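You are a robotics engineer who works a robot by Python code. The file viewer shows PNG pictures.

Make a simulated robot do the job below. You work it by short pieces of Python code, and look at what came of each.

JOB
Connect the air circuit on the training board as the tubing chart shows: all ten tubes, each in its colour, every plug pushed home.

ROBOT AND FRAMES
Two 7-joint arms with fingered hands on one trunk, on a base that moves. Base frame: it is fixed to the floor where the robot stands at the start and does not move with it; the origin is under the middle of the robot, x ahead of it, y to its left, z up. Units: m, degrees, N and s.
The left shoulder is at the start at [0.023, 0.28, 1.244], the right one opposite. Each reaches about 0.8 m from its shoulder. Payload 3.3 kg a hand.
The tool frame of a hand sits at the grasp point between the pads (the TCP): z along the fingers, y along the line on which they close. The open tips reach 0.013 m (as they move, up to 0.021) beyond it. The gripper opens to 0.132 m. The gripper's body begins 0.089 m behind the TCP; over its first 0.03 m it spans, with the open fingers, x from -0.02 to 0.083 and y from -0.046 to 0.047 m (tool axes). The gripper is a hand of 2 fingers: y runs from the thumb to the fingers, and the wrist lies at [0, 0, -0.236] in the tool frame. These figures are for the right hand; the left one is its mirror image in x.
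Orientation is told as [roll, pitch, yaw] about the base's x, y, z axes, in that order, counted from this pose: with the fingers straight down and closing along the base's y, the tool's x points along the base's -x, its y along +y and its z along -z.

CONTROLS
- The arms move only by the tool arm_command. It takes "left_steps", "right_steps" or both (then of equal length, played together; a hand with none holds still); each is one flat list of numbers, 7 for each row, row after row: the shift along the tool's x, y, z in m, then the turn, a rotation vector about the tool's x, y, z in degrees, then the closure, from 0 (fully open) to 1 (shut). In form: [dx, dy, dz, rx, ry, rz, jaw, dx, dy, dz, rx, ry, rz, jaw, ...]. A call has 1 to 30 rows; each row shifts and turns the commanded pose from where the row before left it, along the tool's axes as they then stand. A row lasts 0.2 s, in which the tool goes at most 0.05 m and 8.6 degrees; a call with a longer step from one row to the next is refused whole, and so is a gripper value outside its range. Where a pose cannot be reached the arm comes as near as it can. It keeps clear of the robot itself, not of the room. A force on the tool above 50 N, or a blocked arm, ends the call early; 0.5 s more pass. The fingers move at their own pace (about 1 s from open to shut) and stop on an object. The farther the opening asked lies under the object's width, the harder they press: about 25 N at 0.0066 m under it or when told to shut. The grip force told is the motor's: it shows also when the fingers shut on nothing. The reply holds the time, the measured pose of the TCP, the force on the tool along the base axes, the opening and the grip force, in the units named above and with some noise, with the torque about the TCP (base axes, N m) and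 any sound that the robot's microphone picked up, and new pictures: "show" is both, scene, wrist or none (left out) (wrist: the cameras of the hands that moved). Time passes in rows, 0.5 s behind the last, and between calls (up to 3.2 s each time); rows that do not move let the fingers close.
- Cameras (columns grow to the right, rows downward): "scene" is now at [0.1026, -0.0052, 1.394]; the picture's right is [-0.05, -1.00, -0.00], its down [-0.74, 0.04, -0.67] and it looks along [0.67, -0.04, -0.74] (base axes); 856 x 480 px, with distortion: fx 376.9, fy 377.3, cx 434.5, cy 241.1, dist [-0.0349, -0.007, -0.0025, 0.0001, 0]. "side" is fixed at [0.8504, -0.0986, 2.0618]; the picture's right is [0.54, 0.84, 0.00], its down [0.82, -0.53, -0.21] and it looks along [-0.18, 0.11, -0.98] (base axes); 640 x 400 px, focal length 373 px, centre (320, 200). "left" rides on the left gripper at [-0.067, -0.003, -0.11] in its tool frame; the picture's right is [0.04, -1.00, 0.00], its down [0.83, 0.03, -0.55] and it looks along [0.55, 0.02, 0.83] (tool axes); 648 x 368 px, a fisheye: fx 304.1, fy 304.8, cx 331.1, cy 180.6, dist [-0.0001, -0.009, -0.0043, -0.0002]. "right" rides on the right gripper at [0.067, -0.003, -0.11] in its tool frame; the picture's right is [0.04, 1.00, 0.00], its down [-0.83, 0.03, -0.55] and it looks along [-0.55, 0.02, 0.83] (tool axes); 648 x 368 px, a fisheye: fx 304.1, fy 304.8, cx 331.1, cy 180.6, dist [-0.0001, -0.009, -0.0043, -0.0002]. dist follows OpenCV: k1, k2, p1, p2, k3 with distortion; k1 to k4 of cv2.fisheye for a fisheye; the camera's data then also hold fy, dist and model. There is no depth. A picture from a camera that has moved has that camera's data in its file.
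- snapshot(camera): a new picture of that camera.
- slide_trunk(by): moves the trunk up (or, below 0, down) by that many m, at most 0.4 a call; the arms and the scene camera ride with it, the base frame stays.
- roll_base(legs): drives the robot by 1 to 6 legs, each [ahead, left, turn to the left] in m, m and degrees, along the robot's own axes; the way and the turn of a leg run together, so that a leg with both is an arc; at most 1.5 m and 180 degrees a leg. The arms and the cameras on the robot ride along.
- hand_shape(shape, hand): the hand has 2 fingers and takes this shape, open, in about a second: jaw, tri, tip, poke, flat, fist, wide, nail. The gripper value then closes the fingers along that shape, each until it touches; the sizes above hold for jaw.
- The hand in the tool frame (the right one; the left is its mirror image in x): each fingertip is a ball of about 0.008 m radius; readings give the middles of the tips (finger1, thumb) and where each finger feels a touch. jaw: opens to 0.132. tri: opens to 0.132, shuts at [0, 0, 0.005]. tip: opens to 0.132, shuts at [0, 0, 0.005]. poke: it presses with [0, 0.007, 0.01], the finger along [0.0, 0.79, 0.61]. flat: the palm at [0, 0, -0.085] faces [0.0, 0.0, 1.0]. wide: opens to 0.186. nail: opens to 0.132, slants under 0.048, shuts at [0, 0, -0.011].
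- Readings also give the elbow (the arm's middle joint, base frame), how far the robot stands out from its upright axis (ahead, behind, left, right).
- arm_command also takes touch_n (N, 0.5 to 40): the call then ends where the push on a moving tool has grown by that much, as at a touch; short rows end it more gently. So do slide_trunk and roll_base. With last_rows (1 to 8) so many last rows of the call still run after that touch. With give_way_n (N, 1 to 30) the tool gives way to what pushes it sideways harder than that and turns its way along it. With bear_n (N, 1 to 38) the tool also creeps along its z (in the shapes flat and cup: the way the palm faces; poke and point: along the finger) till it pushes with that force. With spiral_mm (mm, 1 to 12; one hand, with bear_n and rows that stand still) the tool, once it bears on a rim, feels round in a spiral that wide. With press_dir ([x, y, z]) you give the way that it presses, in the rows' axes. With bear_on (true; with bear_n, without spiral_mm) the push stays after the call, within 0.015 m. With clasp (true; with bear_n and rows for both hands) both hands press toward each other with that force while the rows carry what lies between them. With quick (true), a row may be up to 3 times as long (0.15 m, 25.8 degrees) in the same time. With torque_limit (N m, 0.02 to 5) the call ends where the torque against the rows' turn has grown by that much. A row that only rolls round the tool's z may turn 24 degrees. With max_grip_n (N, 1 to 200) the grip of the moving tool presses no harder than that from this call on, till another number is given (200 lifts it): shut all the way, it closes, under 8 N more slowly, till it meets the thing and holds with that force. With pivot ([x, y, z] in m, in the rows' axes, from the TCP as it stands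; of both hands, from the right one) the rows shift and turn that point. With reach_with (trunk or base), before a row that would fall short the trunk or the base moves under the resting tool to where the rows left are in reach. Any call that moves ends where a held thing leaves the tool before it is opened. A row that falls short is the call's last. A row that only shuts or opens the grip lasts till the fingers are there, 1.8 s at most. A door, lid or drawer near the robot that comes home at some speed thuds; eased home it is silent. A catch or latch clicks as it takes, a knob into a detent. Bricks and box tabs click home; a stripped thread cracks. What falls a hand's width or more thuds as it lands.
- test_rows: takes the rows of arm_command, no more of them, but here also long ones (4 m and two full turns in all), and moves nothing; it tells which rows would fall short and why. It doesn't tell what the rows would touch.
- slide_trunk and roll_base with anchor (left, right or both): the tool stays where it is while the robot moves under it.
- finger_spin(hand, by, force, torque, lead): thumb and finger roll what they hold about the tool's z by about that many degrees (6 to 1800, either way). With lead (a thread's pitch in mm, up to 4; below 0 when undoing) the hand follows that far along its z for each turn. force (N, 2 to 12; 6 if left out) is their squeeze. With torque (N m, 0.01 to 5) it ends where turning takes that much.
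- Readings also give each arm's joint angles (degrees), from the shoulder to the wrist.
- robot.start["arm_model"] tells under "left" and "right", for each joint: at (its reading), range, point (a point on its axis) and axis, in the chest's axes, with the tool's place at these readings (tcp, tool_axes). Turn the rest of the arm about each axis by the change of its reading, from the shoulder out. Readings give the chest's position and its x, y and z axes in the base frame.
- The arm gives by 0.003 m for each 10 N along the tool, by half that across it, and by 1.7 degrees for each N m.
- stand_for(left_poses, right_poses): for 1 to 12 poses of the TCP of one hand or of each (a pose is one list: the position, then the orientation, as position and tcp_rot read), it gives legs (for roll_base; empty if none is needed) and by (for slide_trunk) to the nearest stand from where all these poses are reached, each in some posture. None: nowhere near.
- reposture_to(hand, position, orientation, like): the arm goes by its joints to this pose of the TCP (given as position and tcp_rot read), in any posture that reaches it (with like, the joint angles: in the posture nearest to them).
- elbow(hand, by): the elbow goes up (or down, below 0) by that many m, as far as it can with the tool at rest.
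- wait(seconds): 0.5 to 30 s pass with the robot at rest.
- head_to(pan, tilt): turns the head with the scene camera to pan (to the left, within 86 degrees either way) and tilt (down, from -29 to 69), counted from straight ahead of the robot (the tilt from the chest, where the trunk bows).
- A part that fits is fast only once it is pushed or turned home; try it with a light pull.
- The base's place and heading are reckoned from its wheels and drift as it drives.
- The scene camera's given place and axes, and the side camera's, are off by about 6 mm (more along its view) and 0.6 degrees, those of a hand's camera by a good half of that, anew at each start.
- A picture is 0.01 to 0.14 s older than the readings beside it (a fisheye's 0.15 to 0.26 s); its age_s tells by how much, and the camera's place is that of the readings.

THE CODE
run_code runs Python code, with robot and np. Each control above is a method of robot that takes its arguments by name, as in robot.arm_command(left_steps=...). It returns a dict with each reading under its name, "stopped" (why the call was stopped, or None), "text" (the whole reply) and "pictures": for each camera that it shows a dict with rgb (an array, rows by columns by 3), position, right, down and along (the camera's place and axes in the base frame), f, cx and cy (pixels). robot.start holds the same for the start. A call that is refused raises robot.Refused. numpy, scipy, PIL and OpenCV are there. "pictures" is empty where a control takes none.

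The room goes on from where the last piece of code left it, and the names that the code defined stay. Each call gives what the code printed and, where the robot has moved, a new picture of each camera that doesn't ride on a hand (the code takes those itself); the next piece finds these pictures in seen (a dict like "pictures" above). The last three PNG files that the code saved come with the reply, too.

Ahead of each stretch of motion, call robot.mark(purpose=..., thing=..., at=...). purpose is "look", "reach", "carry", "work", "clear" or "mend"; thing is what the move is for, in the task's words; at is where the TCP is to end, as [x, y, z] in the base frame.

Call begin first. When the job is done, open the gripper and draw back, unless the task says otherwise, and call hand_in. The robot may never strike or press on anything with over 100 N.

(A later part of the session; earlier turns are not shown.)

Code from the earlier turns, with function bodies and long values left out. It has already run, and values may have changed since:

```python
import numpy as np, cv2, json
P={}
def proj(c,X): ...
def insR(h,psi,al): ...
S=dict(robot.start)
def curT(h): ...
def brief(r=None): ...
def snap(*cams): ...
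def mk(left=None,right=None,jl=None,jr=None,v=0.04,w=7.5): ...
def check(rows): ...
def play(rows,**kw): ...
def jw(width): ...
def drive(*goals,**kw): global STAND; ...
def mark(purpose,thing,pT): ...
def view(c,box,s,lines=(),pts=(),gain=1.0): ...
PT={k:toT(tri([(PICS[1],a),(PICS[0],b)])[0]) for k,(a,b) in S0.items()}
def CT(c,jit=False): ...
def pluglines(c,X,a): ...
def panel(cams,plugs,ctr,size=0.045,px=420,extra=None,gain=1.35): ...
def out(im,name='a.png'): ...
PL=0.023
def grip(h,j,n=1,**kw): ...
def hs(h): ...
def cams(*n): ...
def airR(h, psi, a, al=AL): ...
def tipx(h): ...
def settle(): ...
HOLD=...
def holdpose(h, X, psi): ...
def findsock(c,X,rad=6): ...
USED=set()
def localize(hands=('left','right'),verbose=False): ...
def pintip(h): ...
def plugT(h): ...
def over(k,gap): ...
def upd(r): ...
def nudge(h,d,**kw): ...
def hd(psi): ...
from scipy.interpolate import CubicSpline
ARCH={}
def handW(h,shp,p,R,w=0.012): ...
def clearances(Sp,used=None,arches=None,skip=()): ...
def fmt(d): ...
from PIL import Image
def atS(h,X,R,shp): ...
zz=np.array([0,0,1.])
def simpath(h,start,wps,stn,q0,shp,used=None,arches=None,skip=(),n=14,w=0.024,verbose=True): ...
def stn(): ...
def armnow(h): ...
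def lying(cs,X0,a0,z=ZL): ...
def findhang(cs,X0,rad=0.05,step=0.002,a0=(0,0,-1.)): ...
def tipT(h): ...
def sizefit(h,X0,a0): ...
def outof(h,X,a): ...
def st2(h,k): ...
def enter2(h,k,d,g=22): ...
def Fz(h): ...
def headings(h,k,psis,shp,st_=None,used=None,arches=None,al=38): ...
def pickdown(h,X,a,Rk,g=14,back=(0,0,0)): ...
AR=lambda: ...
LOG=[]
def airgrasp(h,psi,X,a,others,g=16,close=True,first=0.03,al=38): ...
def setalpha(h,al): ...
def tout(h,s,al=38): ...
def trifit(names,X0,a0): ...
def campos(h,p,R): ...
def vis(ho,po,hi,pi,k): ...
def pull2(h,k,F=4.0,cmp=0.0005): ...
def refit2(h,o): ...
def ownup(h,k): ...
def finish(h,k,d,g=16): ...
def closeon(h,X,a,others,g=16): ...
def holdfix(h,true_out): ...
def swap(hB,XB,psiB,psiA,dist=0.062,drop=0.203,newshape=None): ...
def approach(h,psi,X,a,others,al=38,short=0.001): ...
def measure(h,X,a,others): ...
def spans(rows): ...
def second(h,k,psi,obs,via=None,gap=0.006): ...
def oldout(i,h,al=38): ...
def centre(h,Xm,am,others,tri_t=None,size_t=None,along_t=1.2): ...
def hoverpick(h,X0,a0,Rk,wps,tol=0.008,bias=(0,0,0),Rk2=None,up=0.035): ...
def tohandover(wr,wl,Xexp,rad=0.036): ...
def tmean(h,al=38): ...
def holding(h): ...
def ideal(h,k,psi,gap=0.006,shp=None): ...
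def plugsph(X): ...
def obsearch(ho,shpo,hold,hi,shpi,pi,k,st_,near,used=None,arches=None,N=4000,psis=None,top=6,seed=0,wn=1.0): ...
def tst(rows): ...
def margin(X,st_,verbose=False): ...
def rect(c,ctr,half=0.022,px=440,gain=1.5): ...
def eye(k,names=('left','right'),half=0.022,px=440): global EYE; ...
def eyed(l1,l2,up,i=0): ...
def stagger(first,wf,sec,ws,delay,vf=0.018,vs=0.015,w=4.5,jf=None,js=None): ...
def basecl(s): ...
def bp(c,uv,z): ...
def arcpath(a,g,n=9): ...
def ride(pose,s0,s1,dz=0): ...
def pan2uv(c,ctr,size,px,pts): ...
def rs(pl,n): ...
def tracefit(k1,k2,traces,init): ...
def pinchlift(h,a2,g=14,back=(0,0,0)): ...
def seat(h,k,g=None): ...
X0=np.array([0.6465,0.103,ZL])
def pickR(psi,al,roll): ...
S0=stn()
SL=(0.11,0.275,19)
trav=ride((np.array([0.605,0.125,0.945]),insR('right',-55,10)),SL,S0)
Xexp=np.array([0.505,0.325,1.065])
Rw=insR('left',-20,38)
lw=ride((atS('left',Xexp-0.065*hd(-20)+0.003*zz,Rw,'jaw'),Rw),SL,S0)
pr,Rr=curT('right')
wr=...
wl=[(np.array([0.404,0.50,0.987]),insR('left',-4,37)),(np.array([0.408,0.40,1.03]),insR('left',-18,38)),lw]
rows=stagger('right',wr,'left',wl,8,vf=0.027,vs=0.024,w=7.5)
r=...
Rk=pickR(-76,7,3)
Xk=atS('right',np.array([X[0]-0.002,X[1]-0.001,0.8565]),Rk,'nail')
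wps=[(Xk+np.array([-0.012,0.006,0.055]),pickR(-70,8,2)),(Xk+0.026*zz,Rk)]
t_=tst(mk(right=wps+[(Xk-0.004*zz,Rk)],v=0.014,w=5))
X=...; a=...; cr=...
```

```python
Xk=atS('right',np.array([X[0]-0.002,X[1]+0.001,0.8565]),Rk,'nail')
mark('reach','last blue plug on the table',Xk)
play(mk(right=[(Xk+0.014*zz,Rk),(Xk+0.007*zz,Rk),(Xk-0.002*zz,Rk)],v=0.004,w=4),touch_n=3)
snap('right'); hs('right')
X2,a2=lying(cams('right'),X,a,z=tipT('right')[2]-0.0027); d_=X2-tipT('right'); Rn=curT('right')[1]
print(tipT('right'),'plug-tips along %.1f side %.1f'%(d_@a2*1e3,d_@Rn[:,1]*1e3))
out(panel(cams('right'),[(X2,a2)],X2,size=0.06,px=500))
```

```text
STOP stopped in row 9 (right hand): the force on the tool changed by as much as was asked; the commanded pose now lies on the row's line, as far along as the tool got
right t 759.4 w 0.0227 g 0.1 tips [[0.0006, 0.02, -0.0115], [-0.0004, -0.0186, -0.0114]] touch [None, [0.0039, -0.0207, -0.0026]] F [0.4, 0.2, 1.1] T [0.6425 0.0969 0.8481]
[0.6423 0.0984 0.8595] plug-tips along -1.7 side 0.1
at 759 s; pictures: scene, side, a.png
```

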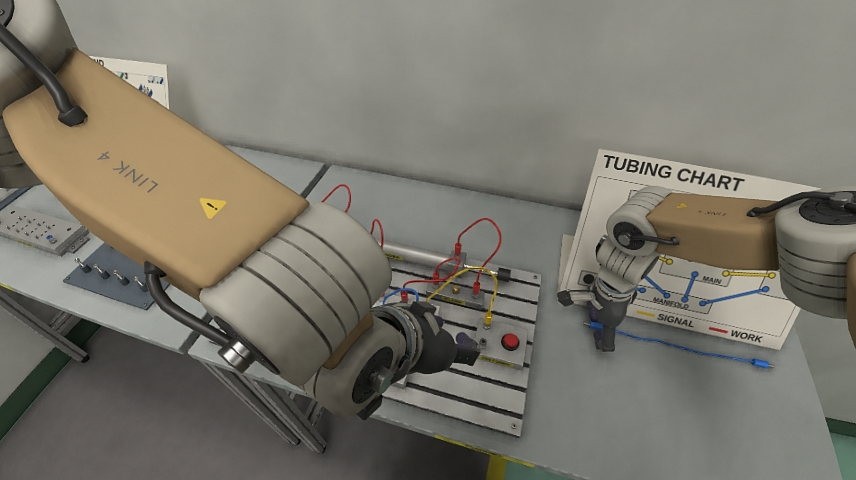

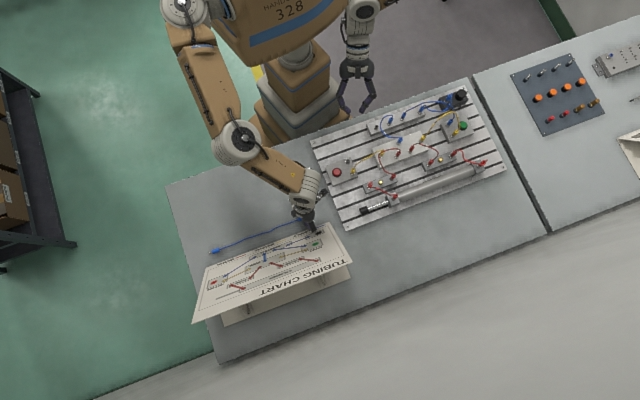

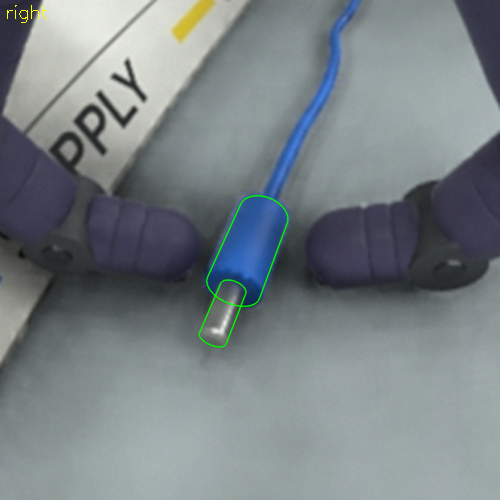

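```python
pinchlift('right',a2,back=(-0.003,0,0)); print(tout('right',S,90),S['right_joint angles'])
snap('side','left','scene')
cs=cams('side','left'); ctr=np.array([0.49,0.45,0.96])
Image.fromarray(np.hstack([panel(cs[:1],[],ctr,size=0.09,px=500),view(cs[1],(0,0,648,368),500/368,[])[::-1,::-1][:500]])).save('b.png')
```

```text
right t 761.3 w 0.0104 g 5.9 tips [[0.0, 0.011, -0.012], [0.0, -0.0143, -0.0131]] touch [[0.0012, 0.0064, -0.0105], [0.0002, -0.0077, -0.0106]] F [0.04, -0.87, 3.3] T [0.6412 0.0973 0.8464]
right t 763.3 w 0.008 g 13.8 tips [[0.0, 0.0101, -0.012], [0.0, -0.0124, -0.0126]] touch [[0.0012, 0.0042, -0.0098], [-0.0016, -0.0071, -0.0096]] F [0.07, 0.09, 0.01] T [0.639  0.0972 0.861 ]
right plug vs tips mm: out -1.4 along 1.9 side -0.6 | alpha 102.8 side 6.6
out [2.2 3. ] al [ 1.2 -1.6] apart 22.5 g 13.8 [76.0, 25.3, -114.3, 60.4, -59.8, -4.5, 134.0]
at 763 s; pictures: scene, side, a.png, b.png
```

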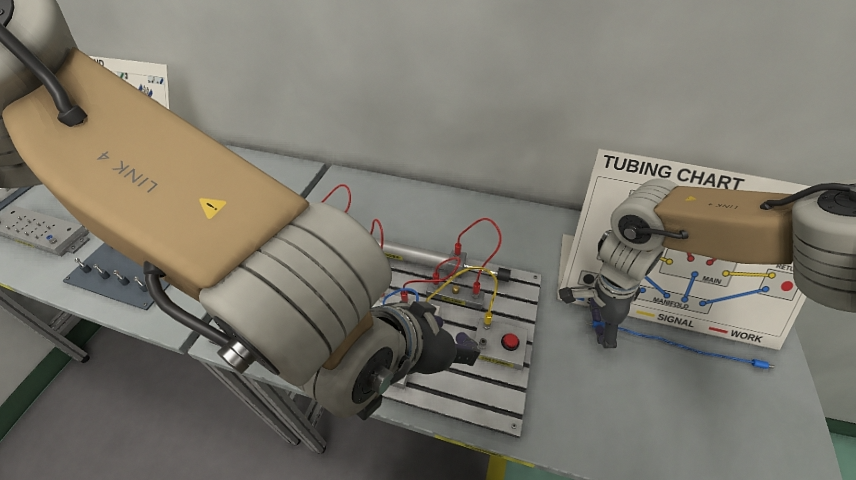

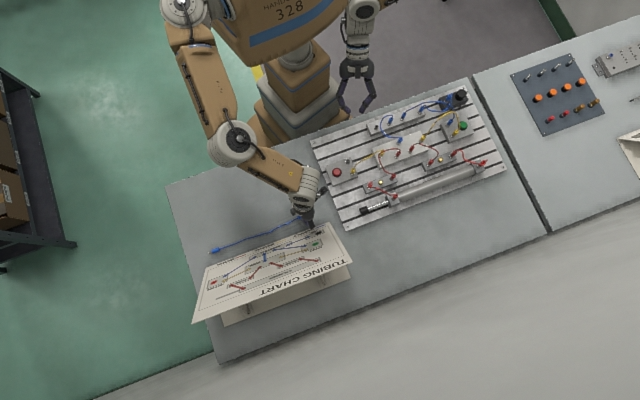

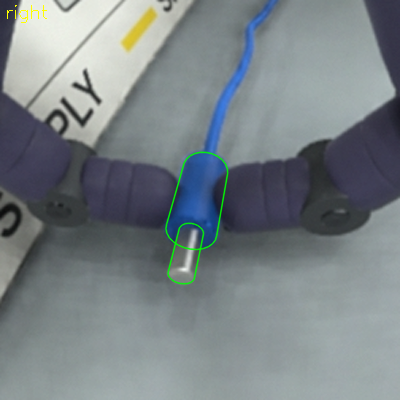

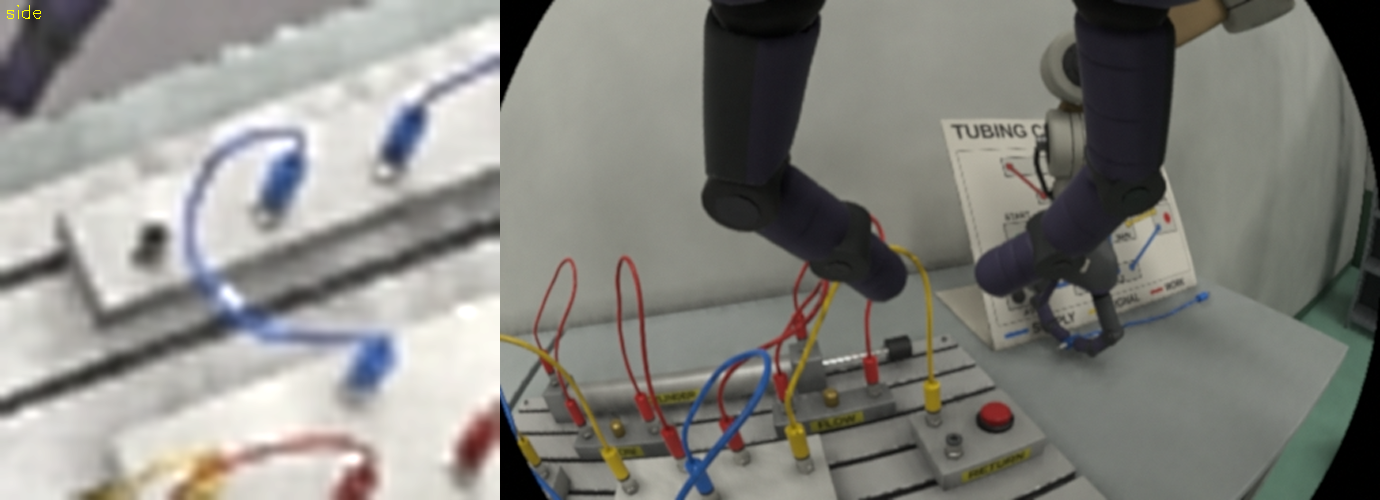

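```python
tD=pan2uv(cs[0],ctr,0.09,500,rs([(294,155),(298,138),(270,130),(225,145),(195,190),(190,240),(215,290),(255,328),(310,338),(375,340)],80))
sc=500/368; Wd=int(648*sc); pl_=rs([(691,455),(693,420),(720,375),(755,352),(770,365),(760,405),(720,455),(682,496)],80)
tL=np.c_[(Wd-1-(pl_[:,0]-500)+0.5)/sc-0.5,(499-pl_[:,1]+0.5)/sc-0.5]
qb=tracefit('MAb','M3',[(cs[0],tD),(cs[1],tL)],ARCH[('MAb','M3')]); print(qb[::5].round(3))
Image.fromarray(np.hstack([panel(cs[:1],[],ctr,size=0.09,px=500,extra=lambda c:[proj(c,qb)]),view(cs[1],(0,0,648,368),500/368,[proj(cs[1],qb)])[::-1,::-1][:500]])).save('b.png')
wr=[(np.array([0.622,0.09,0.93]),pickR(-72,8,2)),(np.array([0.565,0.072,1.09]),insR('right',-40,12)),(np.array([0.512,0.14,1.24]),insR('right',15,18)),(np.array([0.467,0.266,1.31]),insR('right',55,22))]
simpath('right',curT('right'),wr,stn(),S['right_joint angles'],'nail',list(USED),AR(),n=6,w=0.012)
rows=mk(right=wr,v=0.024,w=6.5); r=check(rows)
if 'every row' in r['text']:
    mark('carry','blue tube',wr[-1][0]); play(rows); upd(robot.wait(seconds=1.0)); snap('left','right','scene'); print(tout('right',S,90)); brief()
    cs2=cams('left','right'); Xh,ah=findhang(cs2,Xexp,rad=0.036); print(Xh,ah)
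    out(panel(cams('left','right','scene'),[(Xh,ah)],Xh,size=0.04,px=300))
```

```text
[[0.53  0.483 0.928]
 [0.532 0.474 0.953]
 [0.533 0.46  0.973]
 [0.533 0.447 0.986]
 [0.532 0.431 1.   ]
 [0.516 0.416 1.011]
 [0.495 0.409 1.012]
 [0.486 0.415 1.003]
 [0.473 0.431 0.994]
 [0.458 0.45  0.987]
 [0.456 0.467 0.971]
 [0.455 0.479 0.945]]
[0.639 0.097 0.861] e0.000 [ 67  27 -90  55 -70 -19 121] | H wall 290 chart 22 board 83 plugs 111 tubes 98 | A wall 288 chart 116 board 179 plugs 185 tubes 139
[0.595 0.079 1.011] e0.000 [  94   40 -104   98  -84   -7  138] | H wall 341 chart 137 board 193 plugs 213 tubes 158 | A wall 347 chart 232 board 310 plugs 305 tubes 236
[0.552 0.076 1.127] e0.000 [ 122   42 -113  125  -84    7  125] | H wall 405 chart 244 board 276 plugs 281 tubes 229 | A wall 418 chart 347 board 421 plugs 414 tubes 338
[0.527 0.111 1.204] e0.000 [ 136   41 -108  133  -82   18  107] | H wall 434 chart 312 board 332 plugs 328 tubes 258 | A wall 462 chart 427 board 494 plugs 485 tubes 404
[0.499 0.168 1.264] e0.000 [141  39 -98 132 -80  26  87] | H wall 464 chart 359 board 379 plugs 367 tubes 288 | A wall 488 chart 487 board 501 plugs 538 tubes 453
[0.467 0.266 1.31 ] e0.000 [140  28 -89 119 -75  30  65] | H wall 472 chart 402 board 420 plugs 397 tubes 304 | A wall 486 chart 525 board 501 plugs 556 tubes 475
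27 rows: every row is in reach
right fingertips at the last pose, as now bent (base frame): [[0.504, 0.164, 1.321], [0.52, 0.147, 1.321]]
out [1.9 2.1] al [ 1.3 -0.9] apart 21.1 g 13.9
t 771.1 stopped: None
left T [0.4405 0.346  1.0705] z [ 0.58 -0.21 -0.79] F [-0.3, 0.4, 0.2] w 0.0216 g 0.1 q [ 106   -7 -111  120  -60  -36   86]
right T [0.4643 0.2646 1.309 ] z [ 0.21  0.31 -0.93] F [0.4, -0.1, 0.1] w 0.0067 g 13.9 q [ 149   28 -103  121  -62   32   67]
[0.51   0.3219 1.0637] [-0.0171 -0.0056 -0.9998]
at 771 s; pictures: scene, side, b.png, a.png
```

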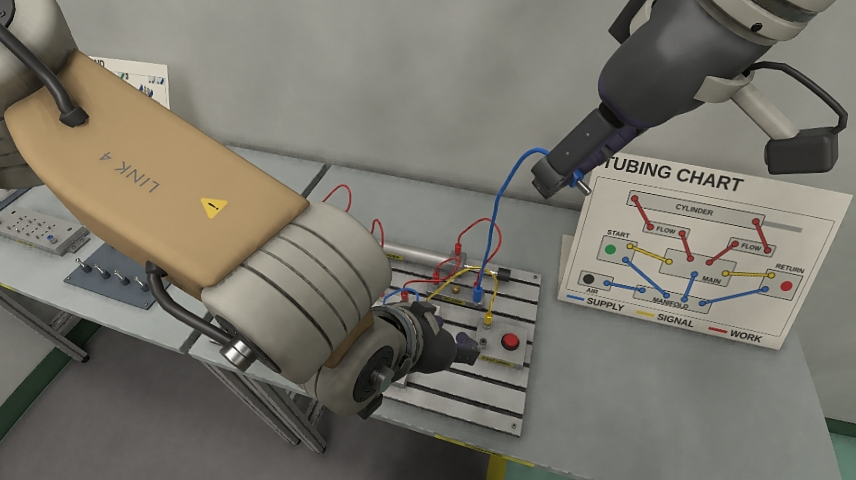

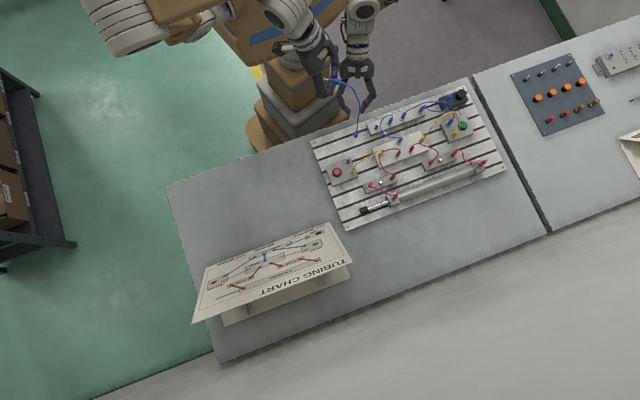

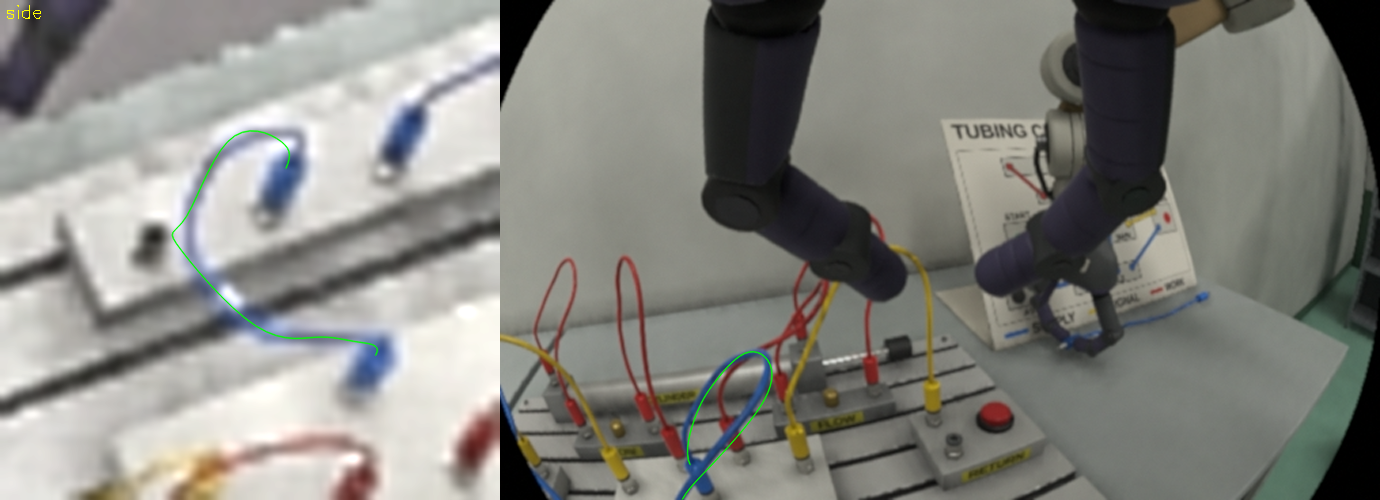

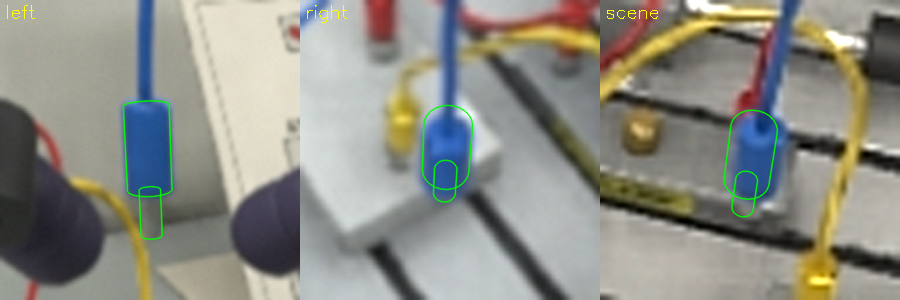

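```python
ARCH[('MAb','M3')]=qb
Rg,n=airR('left',-20,ah,38); t_=tst(mk(left=[(atS('left',Xh,Rg,'jaw'),Rg)],v=0.016)); print(t_)
if 'every row' in t_: Xm,am=approach('left',-20,Xh,ah,('right',),short=0.0015)
```

```text
every row is in reach
left plug vs tips mm: out 2.4 along 2.5 side -1.7 | alpha 36.3 side -0.1
multi 2.4 tri 2.3 size 3.1 | along 2.8 side -1.7
at 773 s; pictures: scene, side, a.png
```

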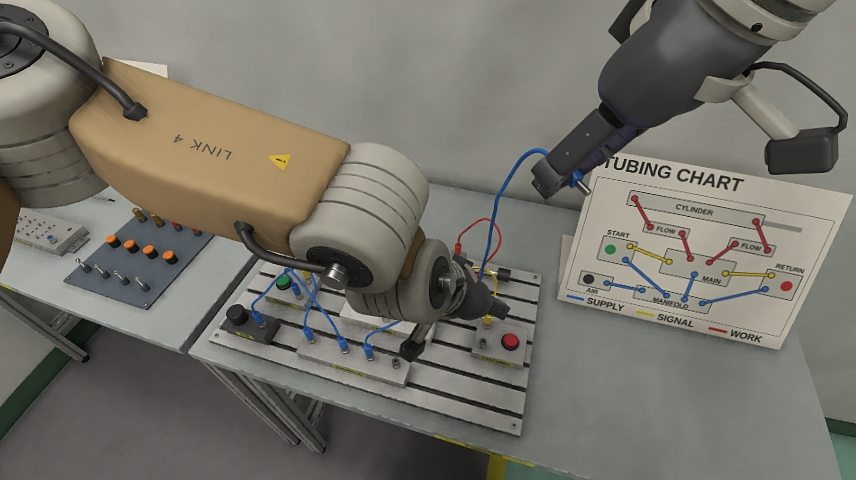

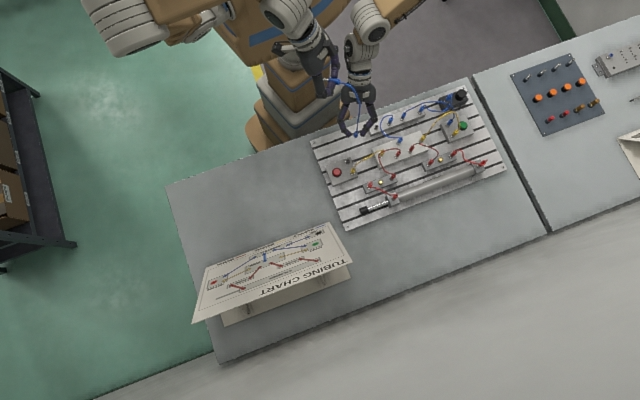

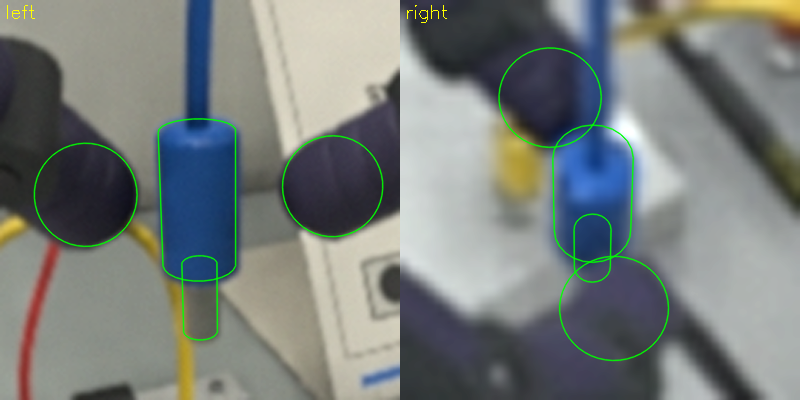

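```python
o=outof('left',Xm,am); nudge('left',1e-3*(1.4*o[3]+1.0*am-0.9*curT('left')[1][:,1])); settle(); snap('left','right')
Xm,am=measure('left',Xm,am,('right',)); om=outof('left',Xm,am); os_=outof('left',*sizefit('left',Xm,am))
if 0.0<om[0]<2.0 and 0.5<os_[0]<3.2:
    m=closeon('left',Xm,am,('right',)); print(m,tout('left',S),LOG[-1])
```

```text
left plug vs tips mm: out 0.6 along 0.3 side 0.1 | alpha 35.6 side 0.2
multi 0.6 tri 0.5 size 1.1 | along 0.5 side 0.2
left touch out [[-0.4, 0.2], [0.3, -0.5]] mean -0.1 apart 24.0 g 16.1
closed: out 2.0 along 0.7 side 0.2
left HOLD [0.0012 0.0001 0.0058] [-0.582  0.005  0.813]
-0.10527541716992839 out [ 0.3 -0.5] al [-0.3  0.2] apart 24.0 g 16.1 ('left', 'blue', 'jaw', 0.5, 1.1, 2.0, -0.1)
at 776 s; pictures: scene, side, a.png
```

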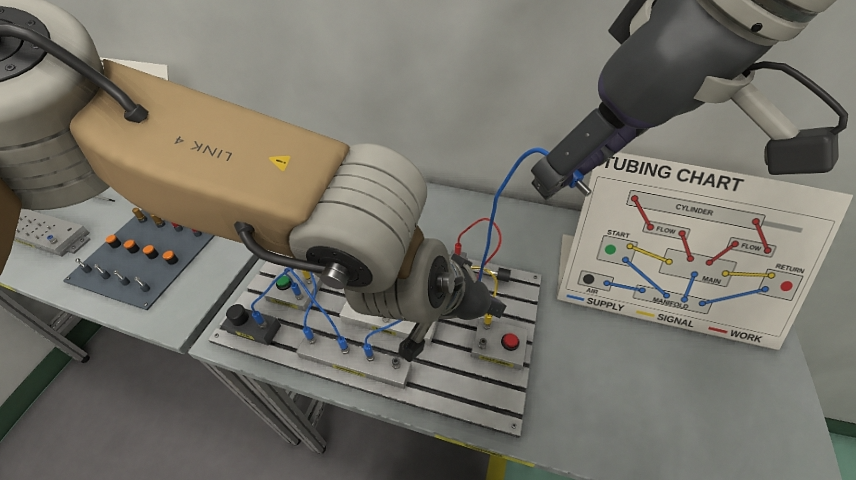

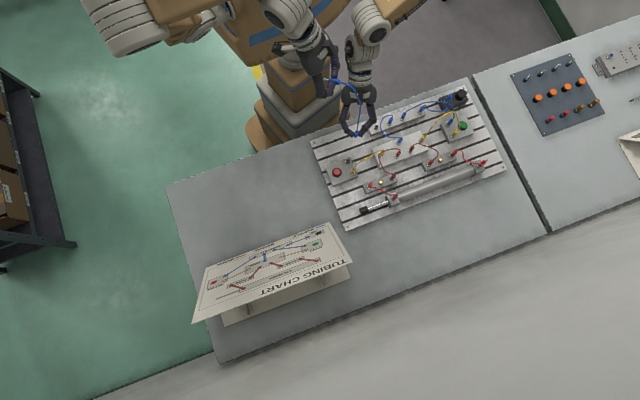

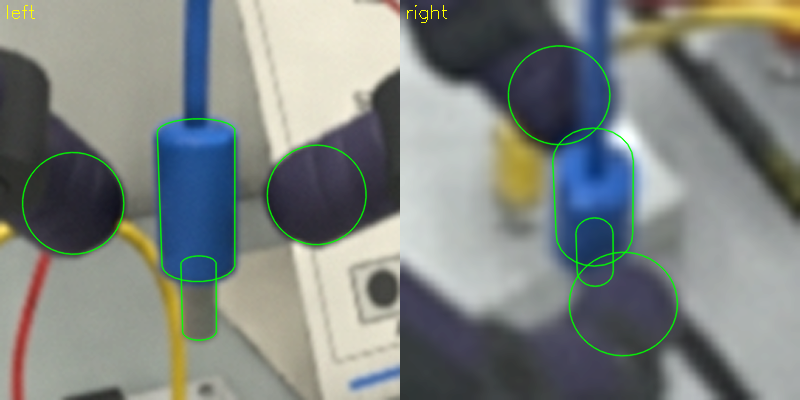

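```python
HOLD['left']=(HOLD['left'][0],np.array([-np.sin(np.radians(37)),0.004,np.cos(np.radians(37))])); holdfix('left',m*1.8)
res=swap('left',(0.505,0.365,1.26),-12,68)
if res: Xh,ah=res
brief()
```

```text
left HOLD [0.     0.     0.0038] [-0.602  0.004  0.799]
hh [np.float64(0.077), np.float64(0.103)]
13 rows: every row is in reach
left fingertips at the last pose, as now bent (base frame): [[0.567, 0.239, 1.26], [0.576, 0.261, 1.26]]
right fingertips at the last pose, as now bent (base frame): [[0.531, 0.204, 1.058], [0.55, 0.191, 1.059]]
out [-0.4 -0.6] al [-0.3 -0.9] apart 24.8 g 15.9 | out [1.5 3.9] al [-0.3  0.1] apart 22.2 g 14.2
[0.4862 0.312  1.0571] [-0.0026  0.0355 -0.9994] tips [0.4859 0.309  1.06  ]
t 783.5 stopped: None
left T [0.5011 0.3651 1.2632] z [ 0.59 -0.12 -0.8 ] F [0.0, 0.1, -0.7] w 0.0107 g 16.0 q [128   0 -92 105 -69  -1  79]
right T [0.4877 0.3153 1.051 ] z [ 0.24  0.57 -0.79] F [0.0, 0.3, -0.2] w 0.0299 g 0.1 q [  99   32 -118  129  -36  -33   33]
at 783 s; pictures: scene, side, a.png
```

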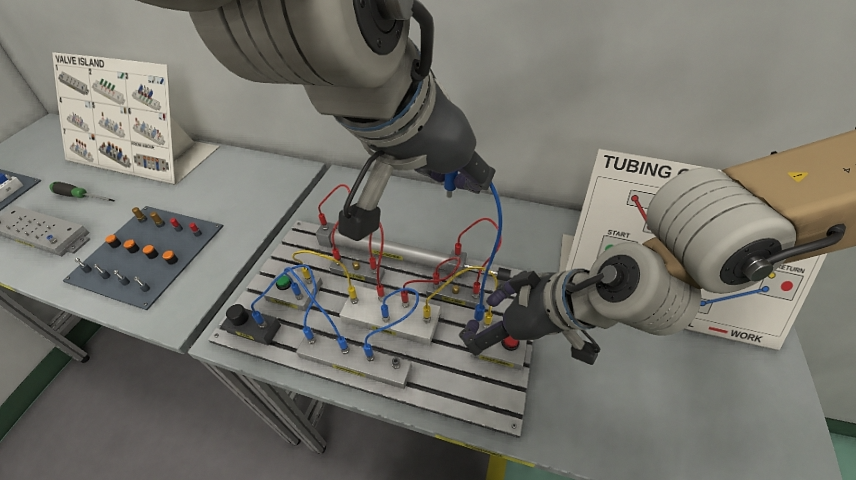

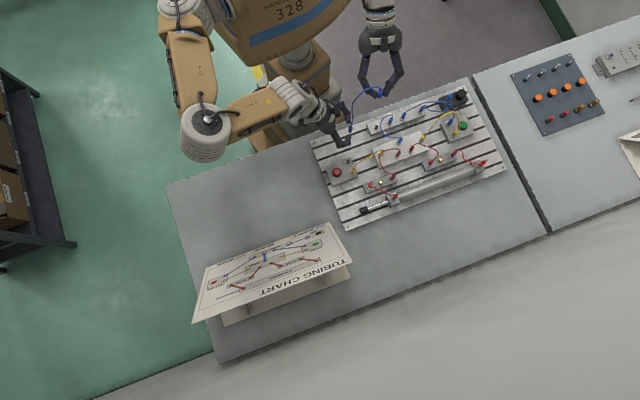

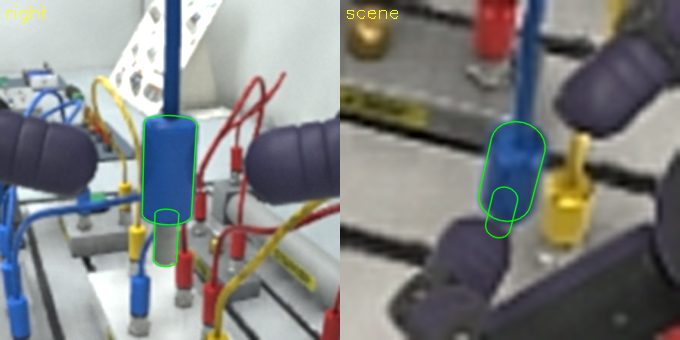

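```python
Xm,am=approach('right',68,Xh,ah,('scene',),short=-0.001)
```

```text
right plug vs tips mm: out 0.3 along 0.9 side -0.9 | alpha 37.4 side 0.9
multi 0.3 tri 0.9 size -1.7 | along 0.2 side -1.0
at 785 s; pictures: scene, side, a.png
```

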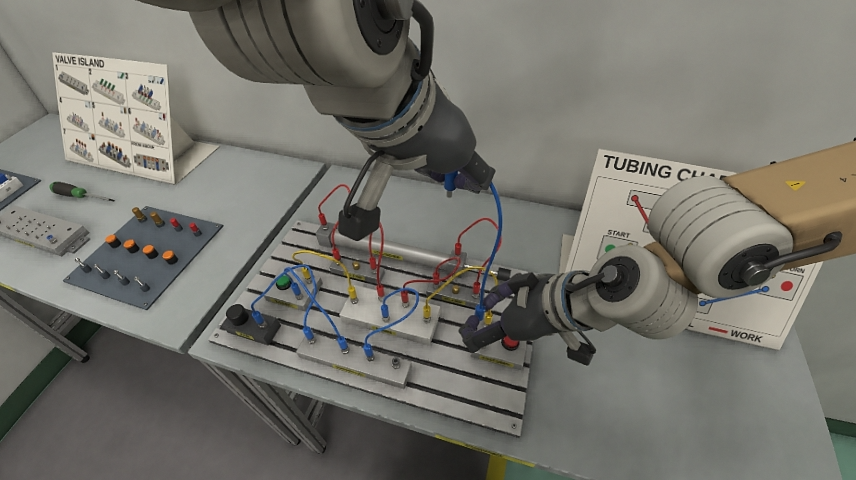

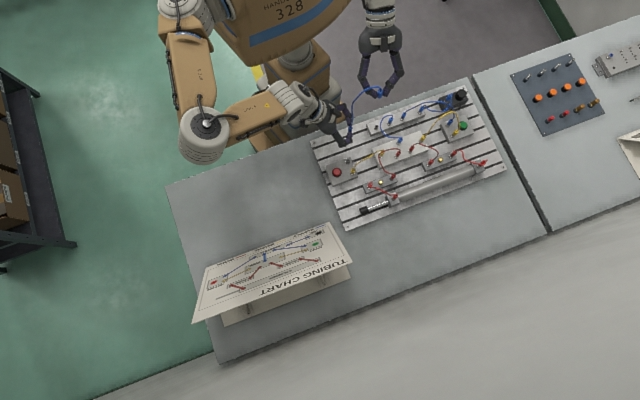

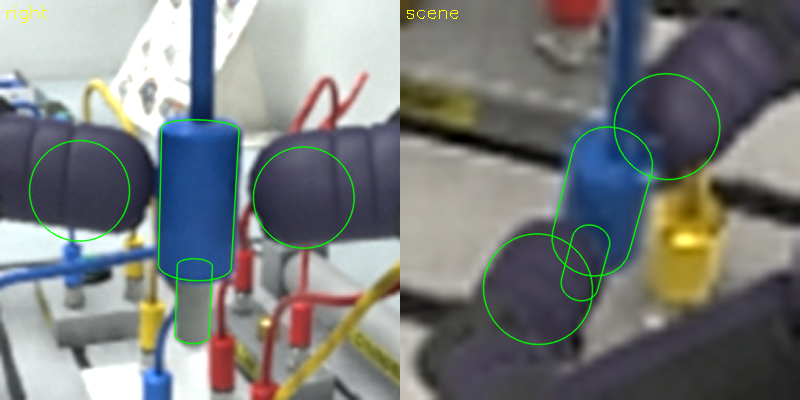

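```python
print(P['right'].get('age_s')); snap('right','scene'); hs('right'); Xm,am=measure('right',Xm,am,('scene',))
```

```text
0.189
right t 784.6 w 0.0186 g 0.0 tips [[0.0, 0.0172, -0.0107], [-0.0002, -0.0184, -0.0105]] touch None F [0.11, -0.24, -0.27] T [0.4867 0.3179 1.0478]
right plug vs tips mm: out 0.3 along 0.9 side -0.9 | alpha 37.1 side 1.0
multi 0.3 tri 0.9 size -1.5 | along 0.3 side -1.0
at 785 s; pictures: a.png
```

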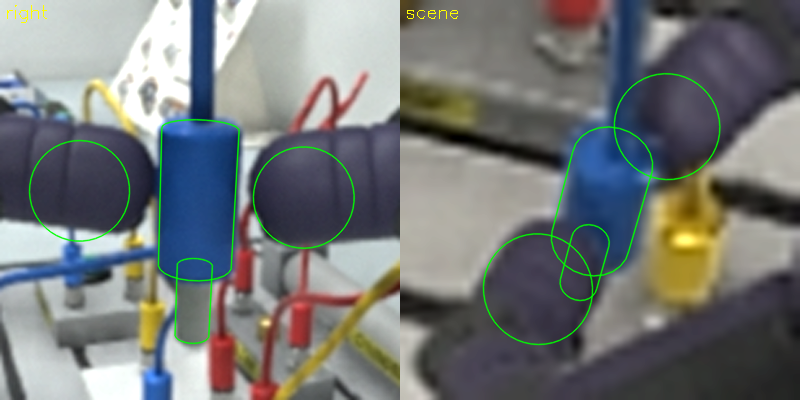

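```python
m=closeon('right',Xm,am,('scene',)); print(m,tout('right',S),LOG[-1]); holdfix('right',m*1.8 if m<0 else m*1.0)
print(tout('left',S))
out(panel(cams('right','scene'),[plugT('right')],plugT('right')[0],size=0.032,px=400,extra=tipx('right')))
for k in ('M4','REb'):
    f=findsock(CT(P['scene']),PT[k],9); print(k,f, proj(CT(P['scene']),PT[k]))
headings('left','M4',[10,20,30,40],'jaw')
pi=holdpose('left',over('M4',0.006),22)
o1=obsearch('right','nail',True,'left','jaw',pi,'M4',stn(),np.array([0.51,0.31,0.96]),top=6,N=10000,psis=(35,100))
```

```text
right touch out [[1.9, 1.3], [0.8, 0.4]] mean 1.1 apart 24.3 g 15.9
closed: out 1.1 along 1.2 side -0.1
right HOLD [-0.0003 -0.0011 -0.0105] [0.603 0.012 0.798]
1.0983742100505896 out [0.8 0.4] al [3.  1.7] apart 24.3 g 15.9 ('right', 'blue', 'nail', 0.4, -1.5, 1.1, 1.1)
right HOLD [-0.0002 -0.0011 -0.0105] [0.603 0.012 0.798]
out [-0.9  0.3] al [-0.5 -0.5] apart 24.8 g 15.8
M4 (array([395.3845, 360.4776]), np.float64(0.8328338439816754), array([1.8, 1. ])) [[393.5845 359.4776]]
REb (array([483.5987, 342.5725]), np.float64(0.45045024782822946), array([2.9, 3.1])) [[480.6987 339.4725]]
left M4 10 e0.000 [ 41  13 -80 102 -41 -82  25] | H board 20 plugs 12 tubes 16 | A tubes 130 chart 449
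left M4 20 e0.000 [ 37   9 -77  98 -37 -90  26] | H board 20 plugs 17 tubes 21 | A tubes 128 chart 432
left M4 30 e0.000 [ 35   4 -76  93 -32 -96  27] | H board 20 plugs 20 tubes 25 | A tubes 122 chart 414
left M4 40 e0.000 [  35   -1  -76   87  -26 -101   29] | H board 20 plugs 22 tubes 27 | A tubes 116 chart 394
X [0.519 0.315 0.955] psi 52 al 38 dist 0.23 bear 89 dep 22 hh 41 cl 28 vis 17 8 48 [ 48  32 -76 110 -43 -53   5]
X [0.512 0.323 0.965] psi 55 al 38 dist 0.23 bear 89 dep 25 hh 38 cl 32 vis 17 8 48 [ 51  31 -77 112 -46 -51   7]
X [0.519 0.315 0.952] psi 48 al 38 dist 0.22 bear 88 dep 22 hh 38 cl 28 vis 18 9 48 [ 47  31 -77 110 -42 -57   8]
X [0.53  0.323 0.962] psi 39 al 38 dist 0.21 bear 87 dep 27 hh 35 cl 26 vis 32 7 48 [ 54  24 -80 108 -55 -63  31]
X [0.527 0.319 0.96 ] psi 43 al 38 dist 0.22 bear 88 dep 25 hh 37 cl 26 vis 27 8 48 [ 51  28 -78 109 -49 -60  20]
X [0.525 0.307 0.965] psi 45 al 38 dist 0.23 bear 88 dep 24 hh 48 cl 31 vis 26 8 48 [ 52  31 -79 112 -49 -58  20]
187 candidates
at 786 s; pictures: scene, side, a.png
```

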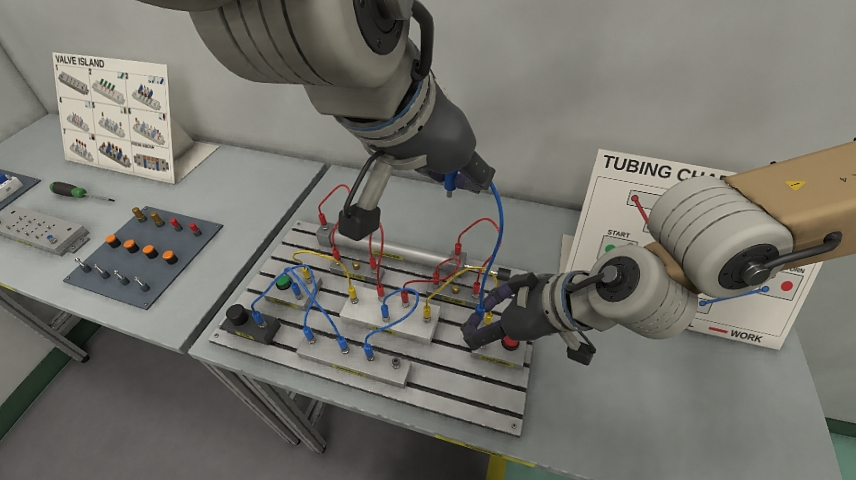

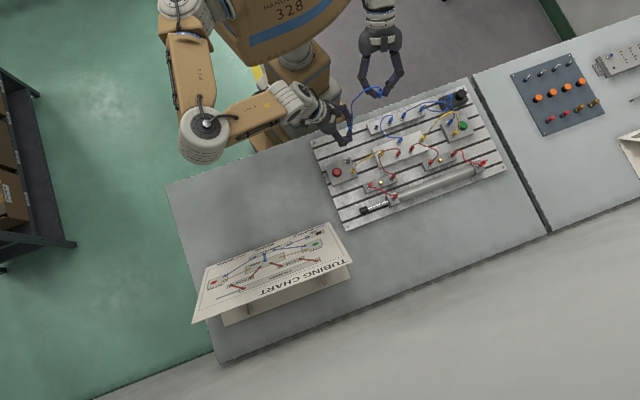

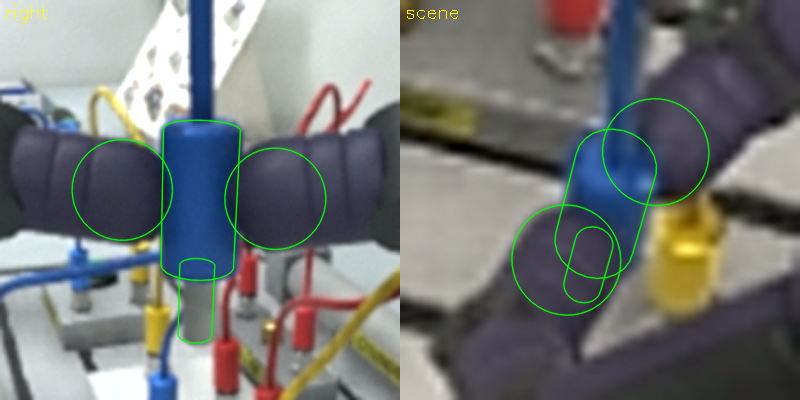

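```python
def carryM4(psi):
    wl=[holdpose('left',(0.445,0.395,1.11),psi*0.3),holdpose('left',(0.42,0.42,0.995),psi-3),holdpose('left',(0.44,0.432,0.948),psi),holdpose('left',over('M4',0.007),psi)]
    wr=[holdpose('right',(0.514,0.314,0.962),50)]
    return wl,wr
for psi in (24,18,12):
    wl,wr=carryM4(psi); rows=mk(left=wl,right=wr,v=0.023,w=4)
    print(psi,len(rows['left']),tst(rows),'| down',tst(mk(left=wl+[holdpose('left',over('M4',-0.02),psi)],right=wr,v=0.023,w=4))); spans(rows)
wl,wr=carryM4(20); vis('right',wr[-1],'left',wl[-1],'M4')
q=simpath('left',curT('left'),wl,stn(),S['left_joint angles'],'jaw',list(USED),AR(),skip=('M4',),n=8,w=0.012)
```

```text
24 18 left hand would fall short: row 10, 11, 12, 13, 14, 15 (row 10: the arm would meet the robot's body; short by 0.02 m and 2.0 degrees; another posture of the arm reaches t | down left hand would fall short: row 9, 10, 11, 12, 13 (row 9: the arm would meet the robot's body; short by 0.018 m and 2.0 degrees; another posture of the arm reaches the la
span [214, 204, 192, 180, 170, 161, 152, 145, 140, 137, 135, 136, 137, 139, 138, 136, 135, 134] min hh 0.038
18 18 left hand would fall short: row 11, 12, 13, 14 (row 11: the arm would meet the robot's body; short by 0.018 m and 1.0 degrees; another posture of the arm reaches the last | down left hand would fall short: row 11, 12, 13, 14 (row 11: the arm would meet the robot's body; short by 0.022 m and 2.0 degrees; another posture of the arm reaches the last
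span [214, 204, 192, 180, 170, 161, 152, 145, 140, 137, 136, 136, 137, 139, 138, 136, 135, 134] min hh 0.042
12 18 every row is in reach | down every row is in reach
span [214, 204, 192, 180, 170, 161, 152, 146, 140, 137, 136, 136, 137, 139, 138, 137, 135, 135] min hh 0.045
vis [26. 22. 18.] dist 0.23 bearing 87 off-axis 34 vert -8
[0.501 0.365 1.263] e0.000 [127   0 -90 104 -72  -2  78] | H wall 470 chart 395 board 364 plugs 323 tubes 227 | A wall 562 chart 559 board 510 plugs 475 tubes 395
[0.48  0.374 1.217] e0.000 [124  -2 -94 113 -74  -8  93] | H wall 493 chart 394 board 319 plugs 280 tubes 192 | A wall 585 chart 552 board 469 plugs 436 tubes 360
[0.461 0.383 1.171] e0.000 [123  -7 -99 118 -74 -14 108] | H wall 512 chart 391 board 275 plugs 240 tubes 148 | A wall 604 chart 545 board 428 plugs 398 tubes 326
[0.446 0.393 1.123] e0.000 [ 119  -13 -106  121  -76  -19  121] | H wall 527 chart 387 board 227 plugs 197 tubes 107 | A wall 606 chart 534 board 387 plugs 360 tubes 292
[0.432 0.403 1.075] e0.000 [ 113  -19 -112  120  -78  -25  132] | H wall 540 chart 382 board 179 plugs 149 tubes 73 | A wall 594 chart 520 board 345 plugs 322 tubes 260
[0.42  0.413 1.025] e0.000 [ 103  -23 -119  117  -82  -30  139] | H wall 551 chart 374 board 130 plugs 103 tubes 45 | A wall 585 chart 505 board 303 plugs 284 tubes 230
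[0.423 0.424 0.978] e0.000 [  92  -22 -124  108  -84  -37  138] | H wall 547 chart 358 board 82 plugs 60 tubes 30 | A wall 581 chart 479 board 258 plugs 243 tubes 191
[0.451 0.435 0.936] e0.000 [  79  -14 -119   94  -82  -48  118] | H wall 519 chart 331 board 39 plugs 22 tubes 20 | A wall 585 chart 440 board 207 plugs 192 tubes 141
at 786 s; pictures: scene, side
```

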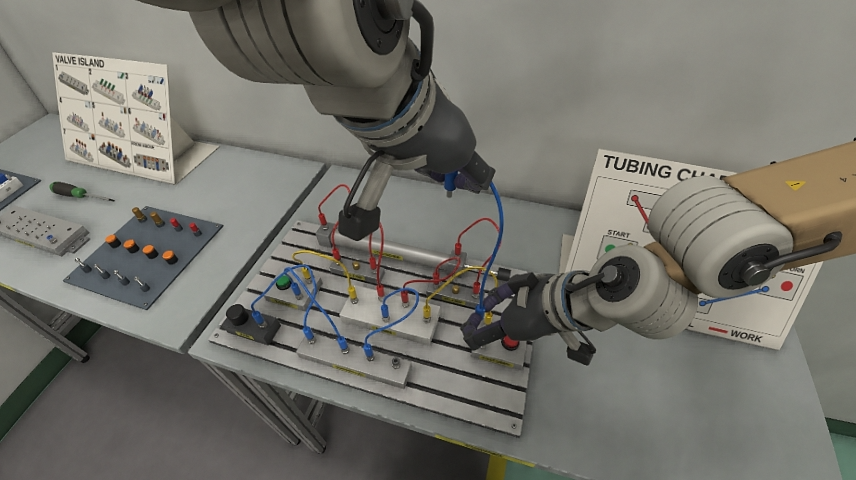

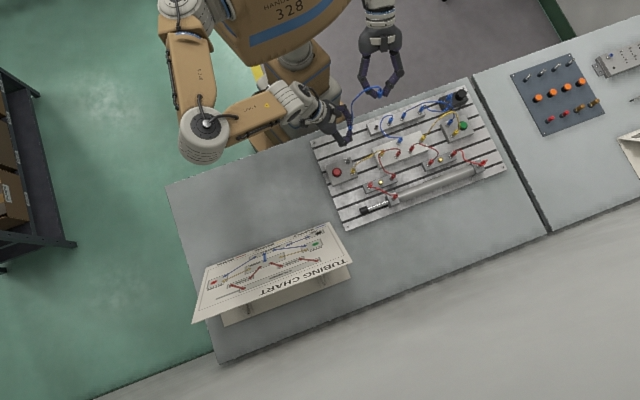

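```python
done=False
for psi in (16,14,12):
    wl=[holdpose('left',(0.45,0.398,1.11),-4),holdpose('left',(0.422,0.426,0.995),4),holdpose('left',(0.44,0.433,0.948),psi-2),holdpose('left',over('M4',0.007),psi)]
    rows=mk(left=wl,right=wr,v=0.023,w=4); t1=tst(rows); t2=tst(mk(left=wl+[holdpose('left',over('M4',-0.02),psi)],right=wr,v=0.023,w=4)); print(psi,t1,'|',t2)
    if 'every row' in t1 and 'every row' in t2: done=True; break
if done:
    spans(rows); simpath('left',curT('left'),wl,stn(),S['left_joint angles'],'jaw',list(USED),AR(),skip=('M4',),n=8,w=0.012)
    mark('carry','blue tube',wl[-1][0]); play(rows); settle(); snap('left','right','scene'); print(tout('left',S),'|',tout('right',S)); brief()
    print('own',ownup('left','M4'),'model',(pintip('left')-PT['M4'])*1e3,plugT('left')[1]); eye('M4',('left','right'))
```

```text
16 every row is in reach | every row is in reach
span [214, 203, 191, 179, 168, 158, 150, 143, 139, 137, 138, 139, 141, 142, 140, 138, 136, 135] min hh 0.043
[0.501 0.365 1.263] e0.000 [127   0 -90 104 -72  -2  78] | H wall 470 chart 395 board 364 plugs 323 tubes 227 | A wall 562 chart 559 board 510 plugs 475 tubes 395
[0.482 0.375 1.216] e0.000 [123   0 -93 113 -73  -9  89] | H wall 490 chart 393 board 317 plugs 278 tubes 190 | A wall 582 chart 552 board 467 plugs 433 tubes 357
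[0.465 0.386 1.169] e0.000 [119  -2 -98 120 -73 -17  98] | H wall 507 chart 390 board 273 plugs 236 tubes 144 | A wall 600 chart 546 board 424 plugs 392 tubes 321
[0.45  0.396 1.121] e0.000 [ 114   -5 -104  123  -74  -25  106] | H wall 523 chart 386 board 224 plugs 193 tubes 102 | A wall 601 chart 539 board 382 plugs 351 tubes 287
[0.435 0.409 1.071] e0.000 [ 107   -8 -111  125  -75  -34  112] | H wall 538 chart 383 board 175 plugs 143 tubes 69 | A wall 588 chart 532 board 340 plugs 310 tubes 255
[0.422 0.421 1.022] e0.000 [  99  -11 -118  123  -78  -42  119] | H wall 552 chart 379 board 126 plugs 96 tubes 37 | A wall 580 chart 522 board 300 plugs 273 tubes 223
[0.424 0.429 0.977] e0.000 [  89  -14 -122  113  -82  -46  124] | H wall 547 chart 363 board 81 plugs 55 tubes 25 | A wall 579 chart 493 board 257 plugs 235 tubes 188
[0.451 0.435 0.936] e0.000 [  76  -10 -116   96  -82  -52  111] | H wall 520 chart 332 board 39 plugs 21 tubes 18 | A wall 584 chart 446 board 207 plugs 190 tubes 141
out [1.1 0.1] al [-0.4  0. ] apart 24.2 g 15.8 | out [0.2 1.1] al [3.4 3.3] apart 24.3 g 16.2
t 790.9 stopped: None
left T [0.4512 0.4347 0.935 ] z [ 0.58  0.17 -0.8 ] F [0.9, 0.5, 0.2] w 0.0107 g 15.8 q [  84  -15 -126   98  -73  -45  117]
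right T [0.5178 0.3197 0.9536] z [ 0.39  0.45 -0.8 ] F [0.2, 0.4, -0.2] w 0.009 g 16.2 q [  83   22 -121  113  -32  -48   41]
own (np.float64(-2.3610546694432424), np.float64(7.3573078220497194), np.float64(0.9070055041310071)) model [ 0.7503 -0.7819  6.4227] [ 0.0042 -0.0013 -1.    ]
at 791 s; pictures: scene, side, a.png
```

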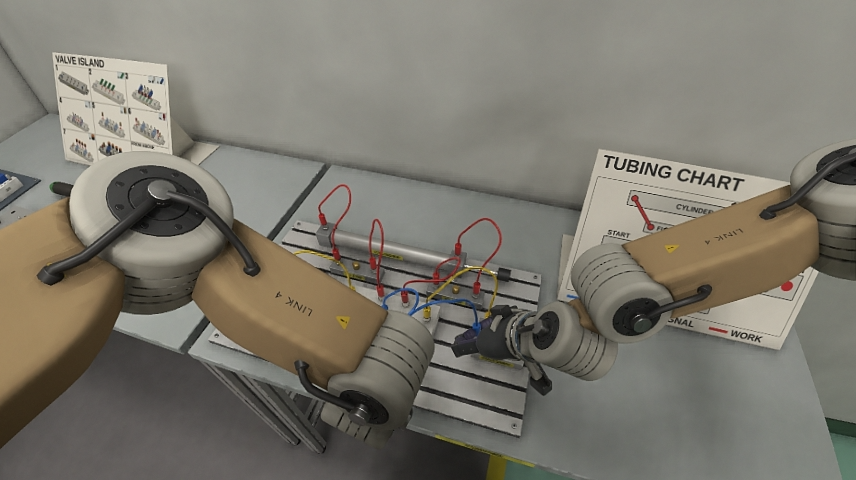

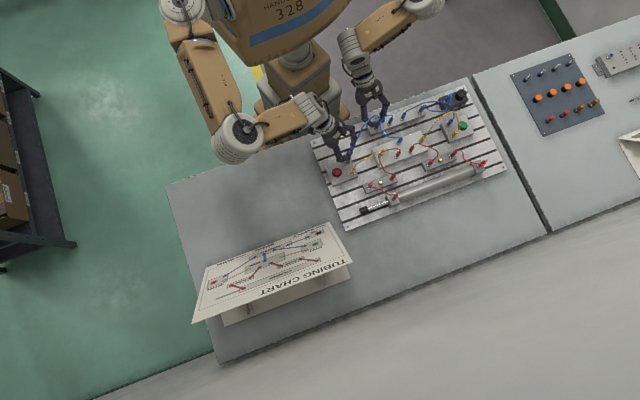

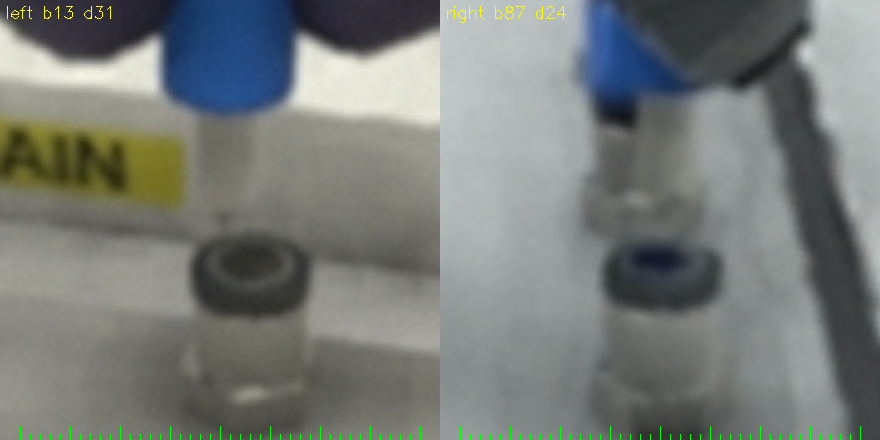

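```python
d=eyed(-2.45,0.5,6.3); e=enter2('left','M4',d,g=16); ow=ownup('left','M4'); print(ow,tout('left',S)); eye('M4',('left','right')); Image.open('a.png').save('c.png')
if e[2]<-0.003 and ow[1]<-2.5 and abs(ow[0])<1.3: print(seat('left','M4'),tout('left',S))
```

```text
[0.6 2.7 6.6]
STOP stopped in row 9 (left hand): the force on the tool changed by as much as was asked; the commanded pose now lies on the row's line, as far along as the tool got
left M4 pin-socket [ 0.3  0.9 -4. ] F [ 0.2 -0.3 -2.7] g 16.2 w 0.0106 touch [[0.0004, 0.0068, 0.0036], [0.0003, -0.0055, 0.0039]] heard None
(np.float64(0.1704499040586049), np.float64(-5.770271556156654), np.float64(0.8975627099281576)) out [ 0.6 -0. ] al [-0.6 -0.4] apart 24.2 g 16.2
heard snap None
left pin-socket mm [  0.9  -2.6 -13.3] F [-0.7049  0.6639 12.9   ] w 0.0117 g 15.5 touch [[0.0, 0.0059, 0.0039], [-0.0004, -0.0058, 0.0036]]
out [ 0.1 -0.8] al [ 0.7 -0.2] apart 23.5 g 15.5 [-2.2, 0.7, 17.1]
pull M4 F0 17.1 -> -7.7 heard None
True out [ 0.5 -0.2] al [ 0.3 -0.2] apart 23.5 g 16.3
at 798 s; pictures: scene, side, c.png, a.png, b.png
```

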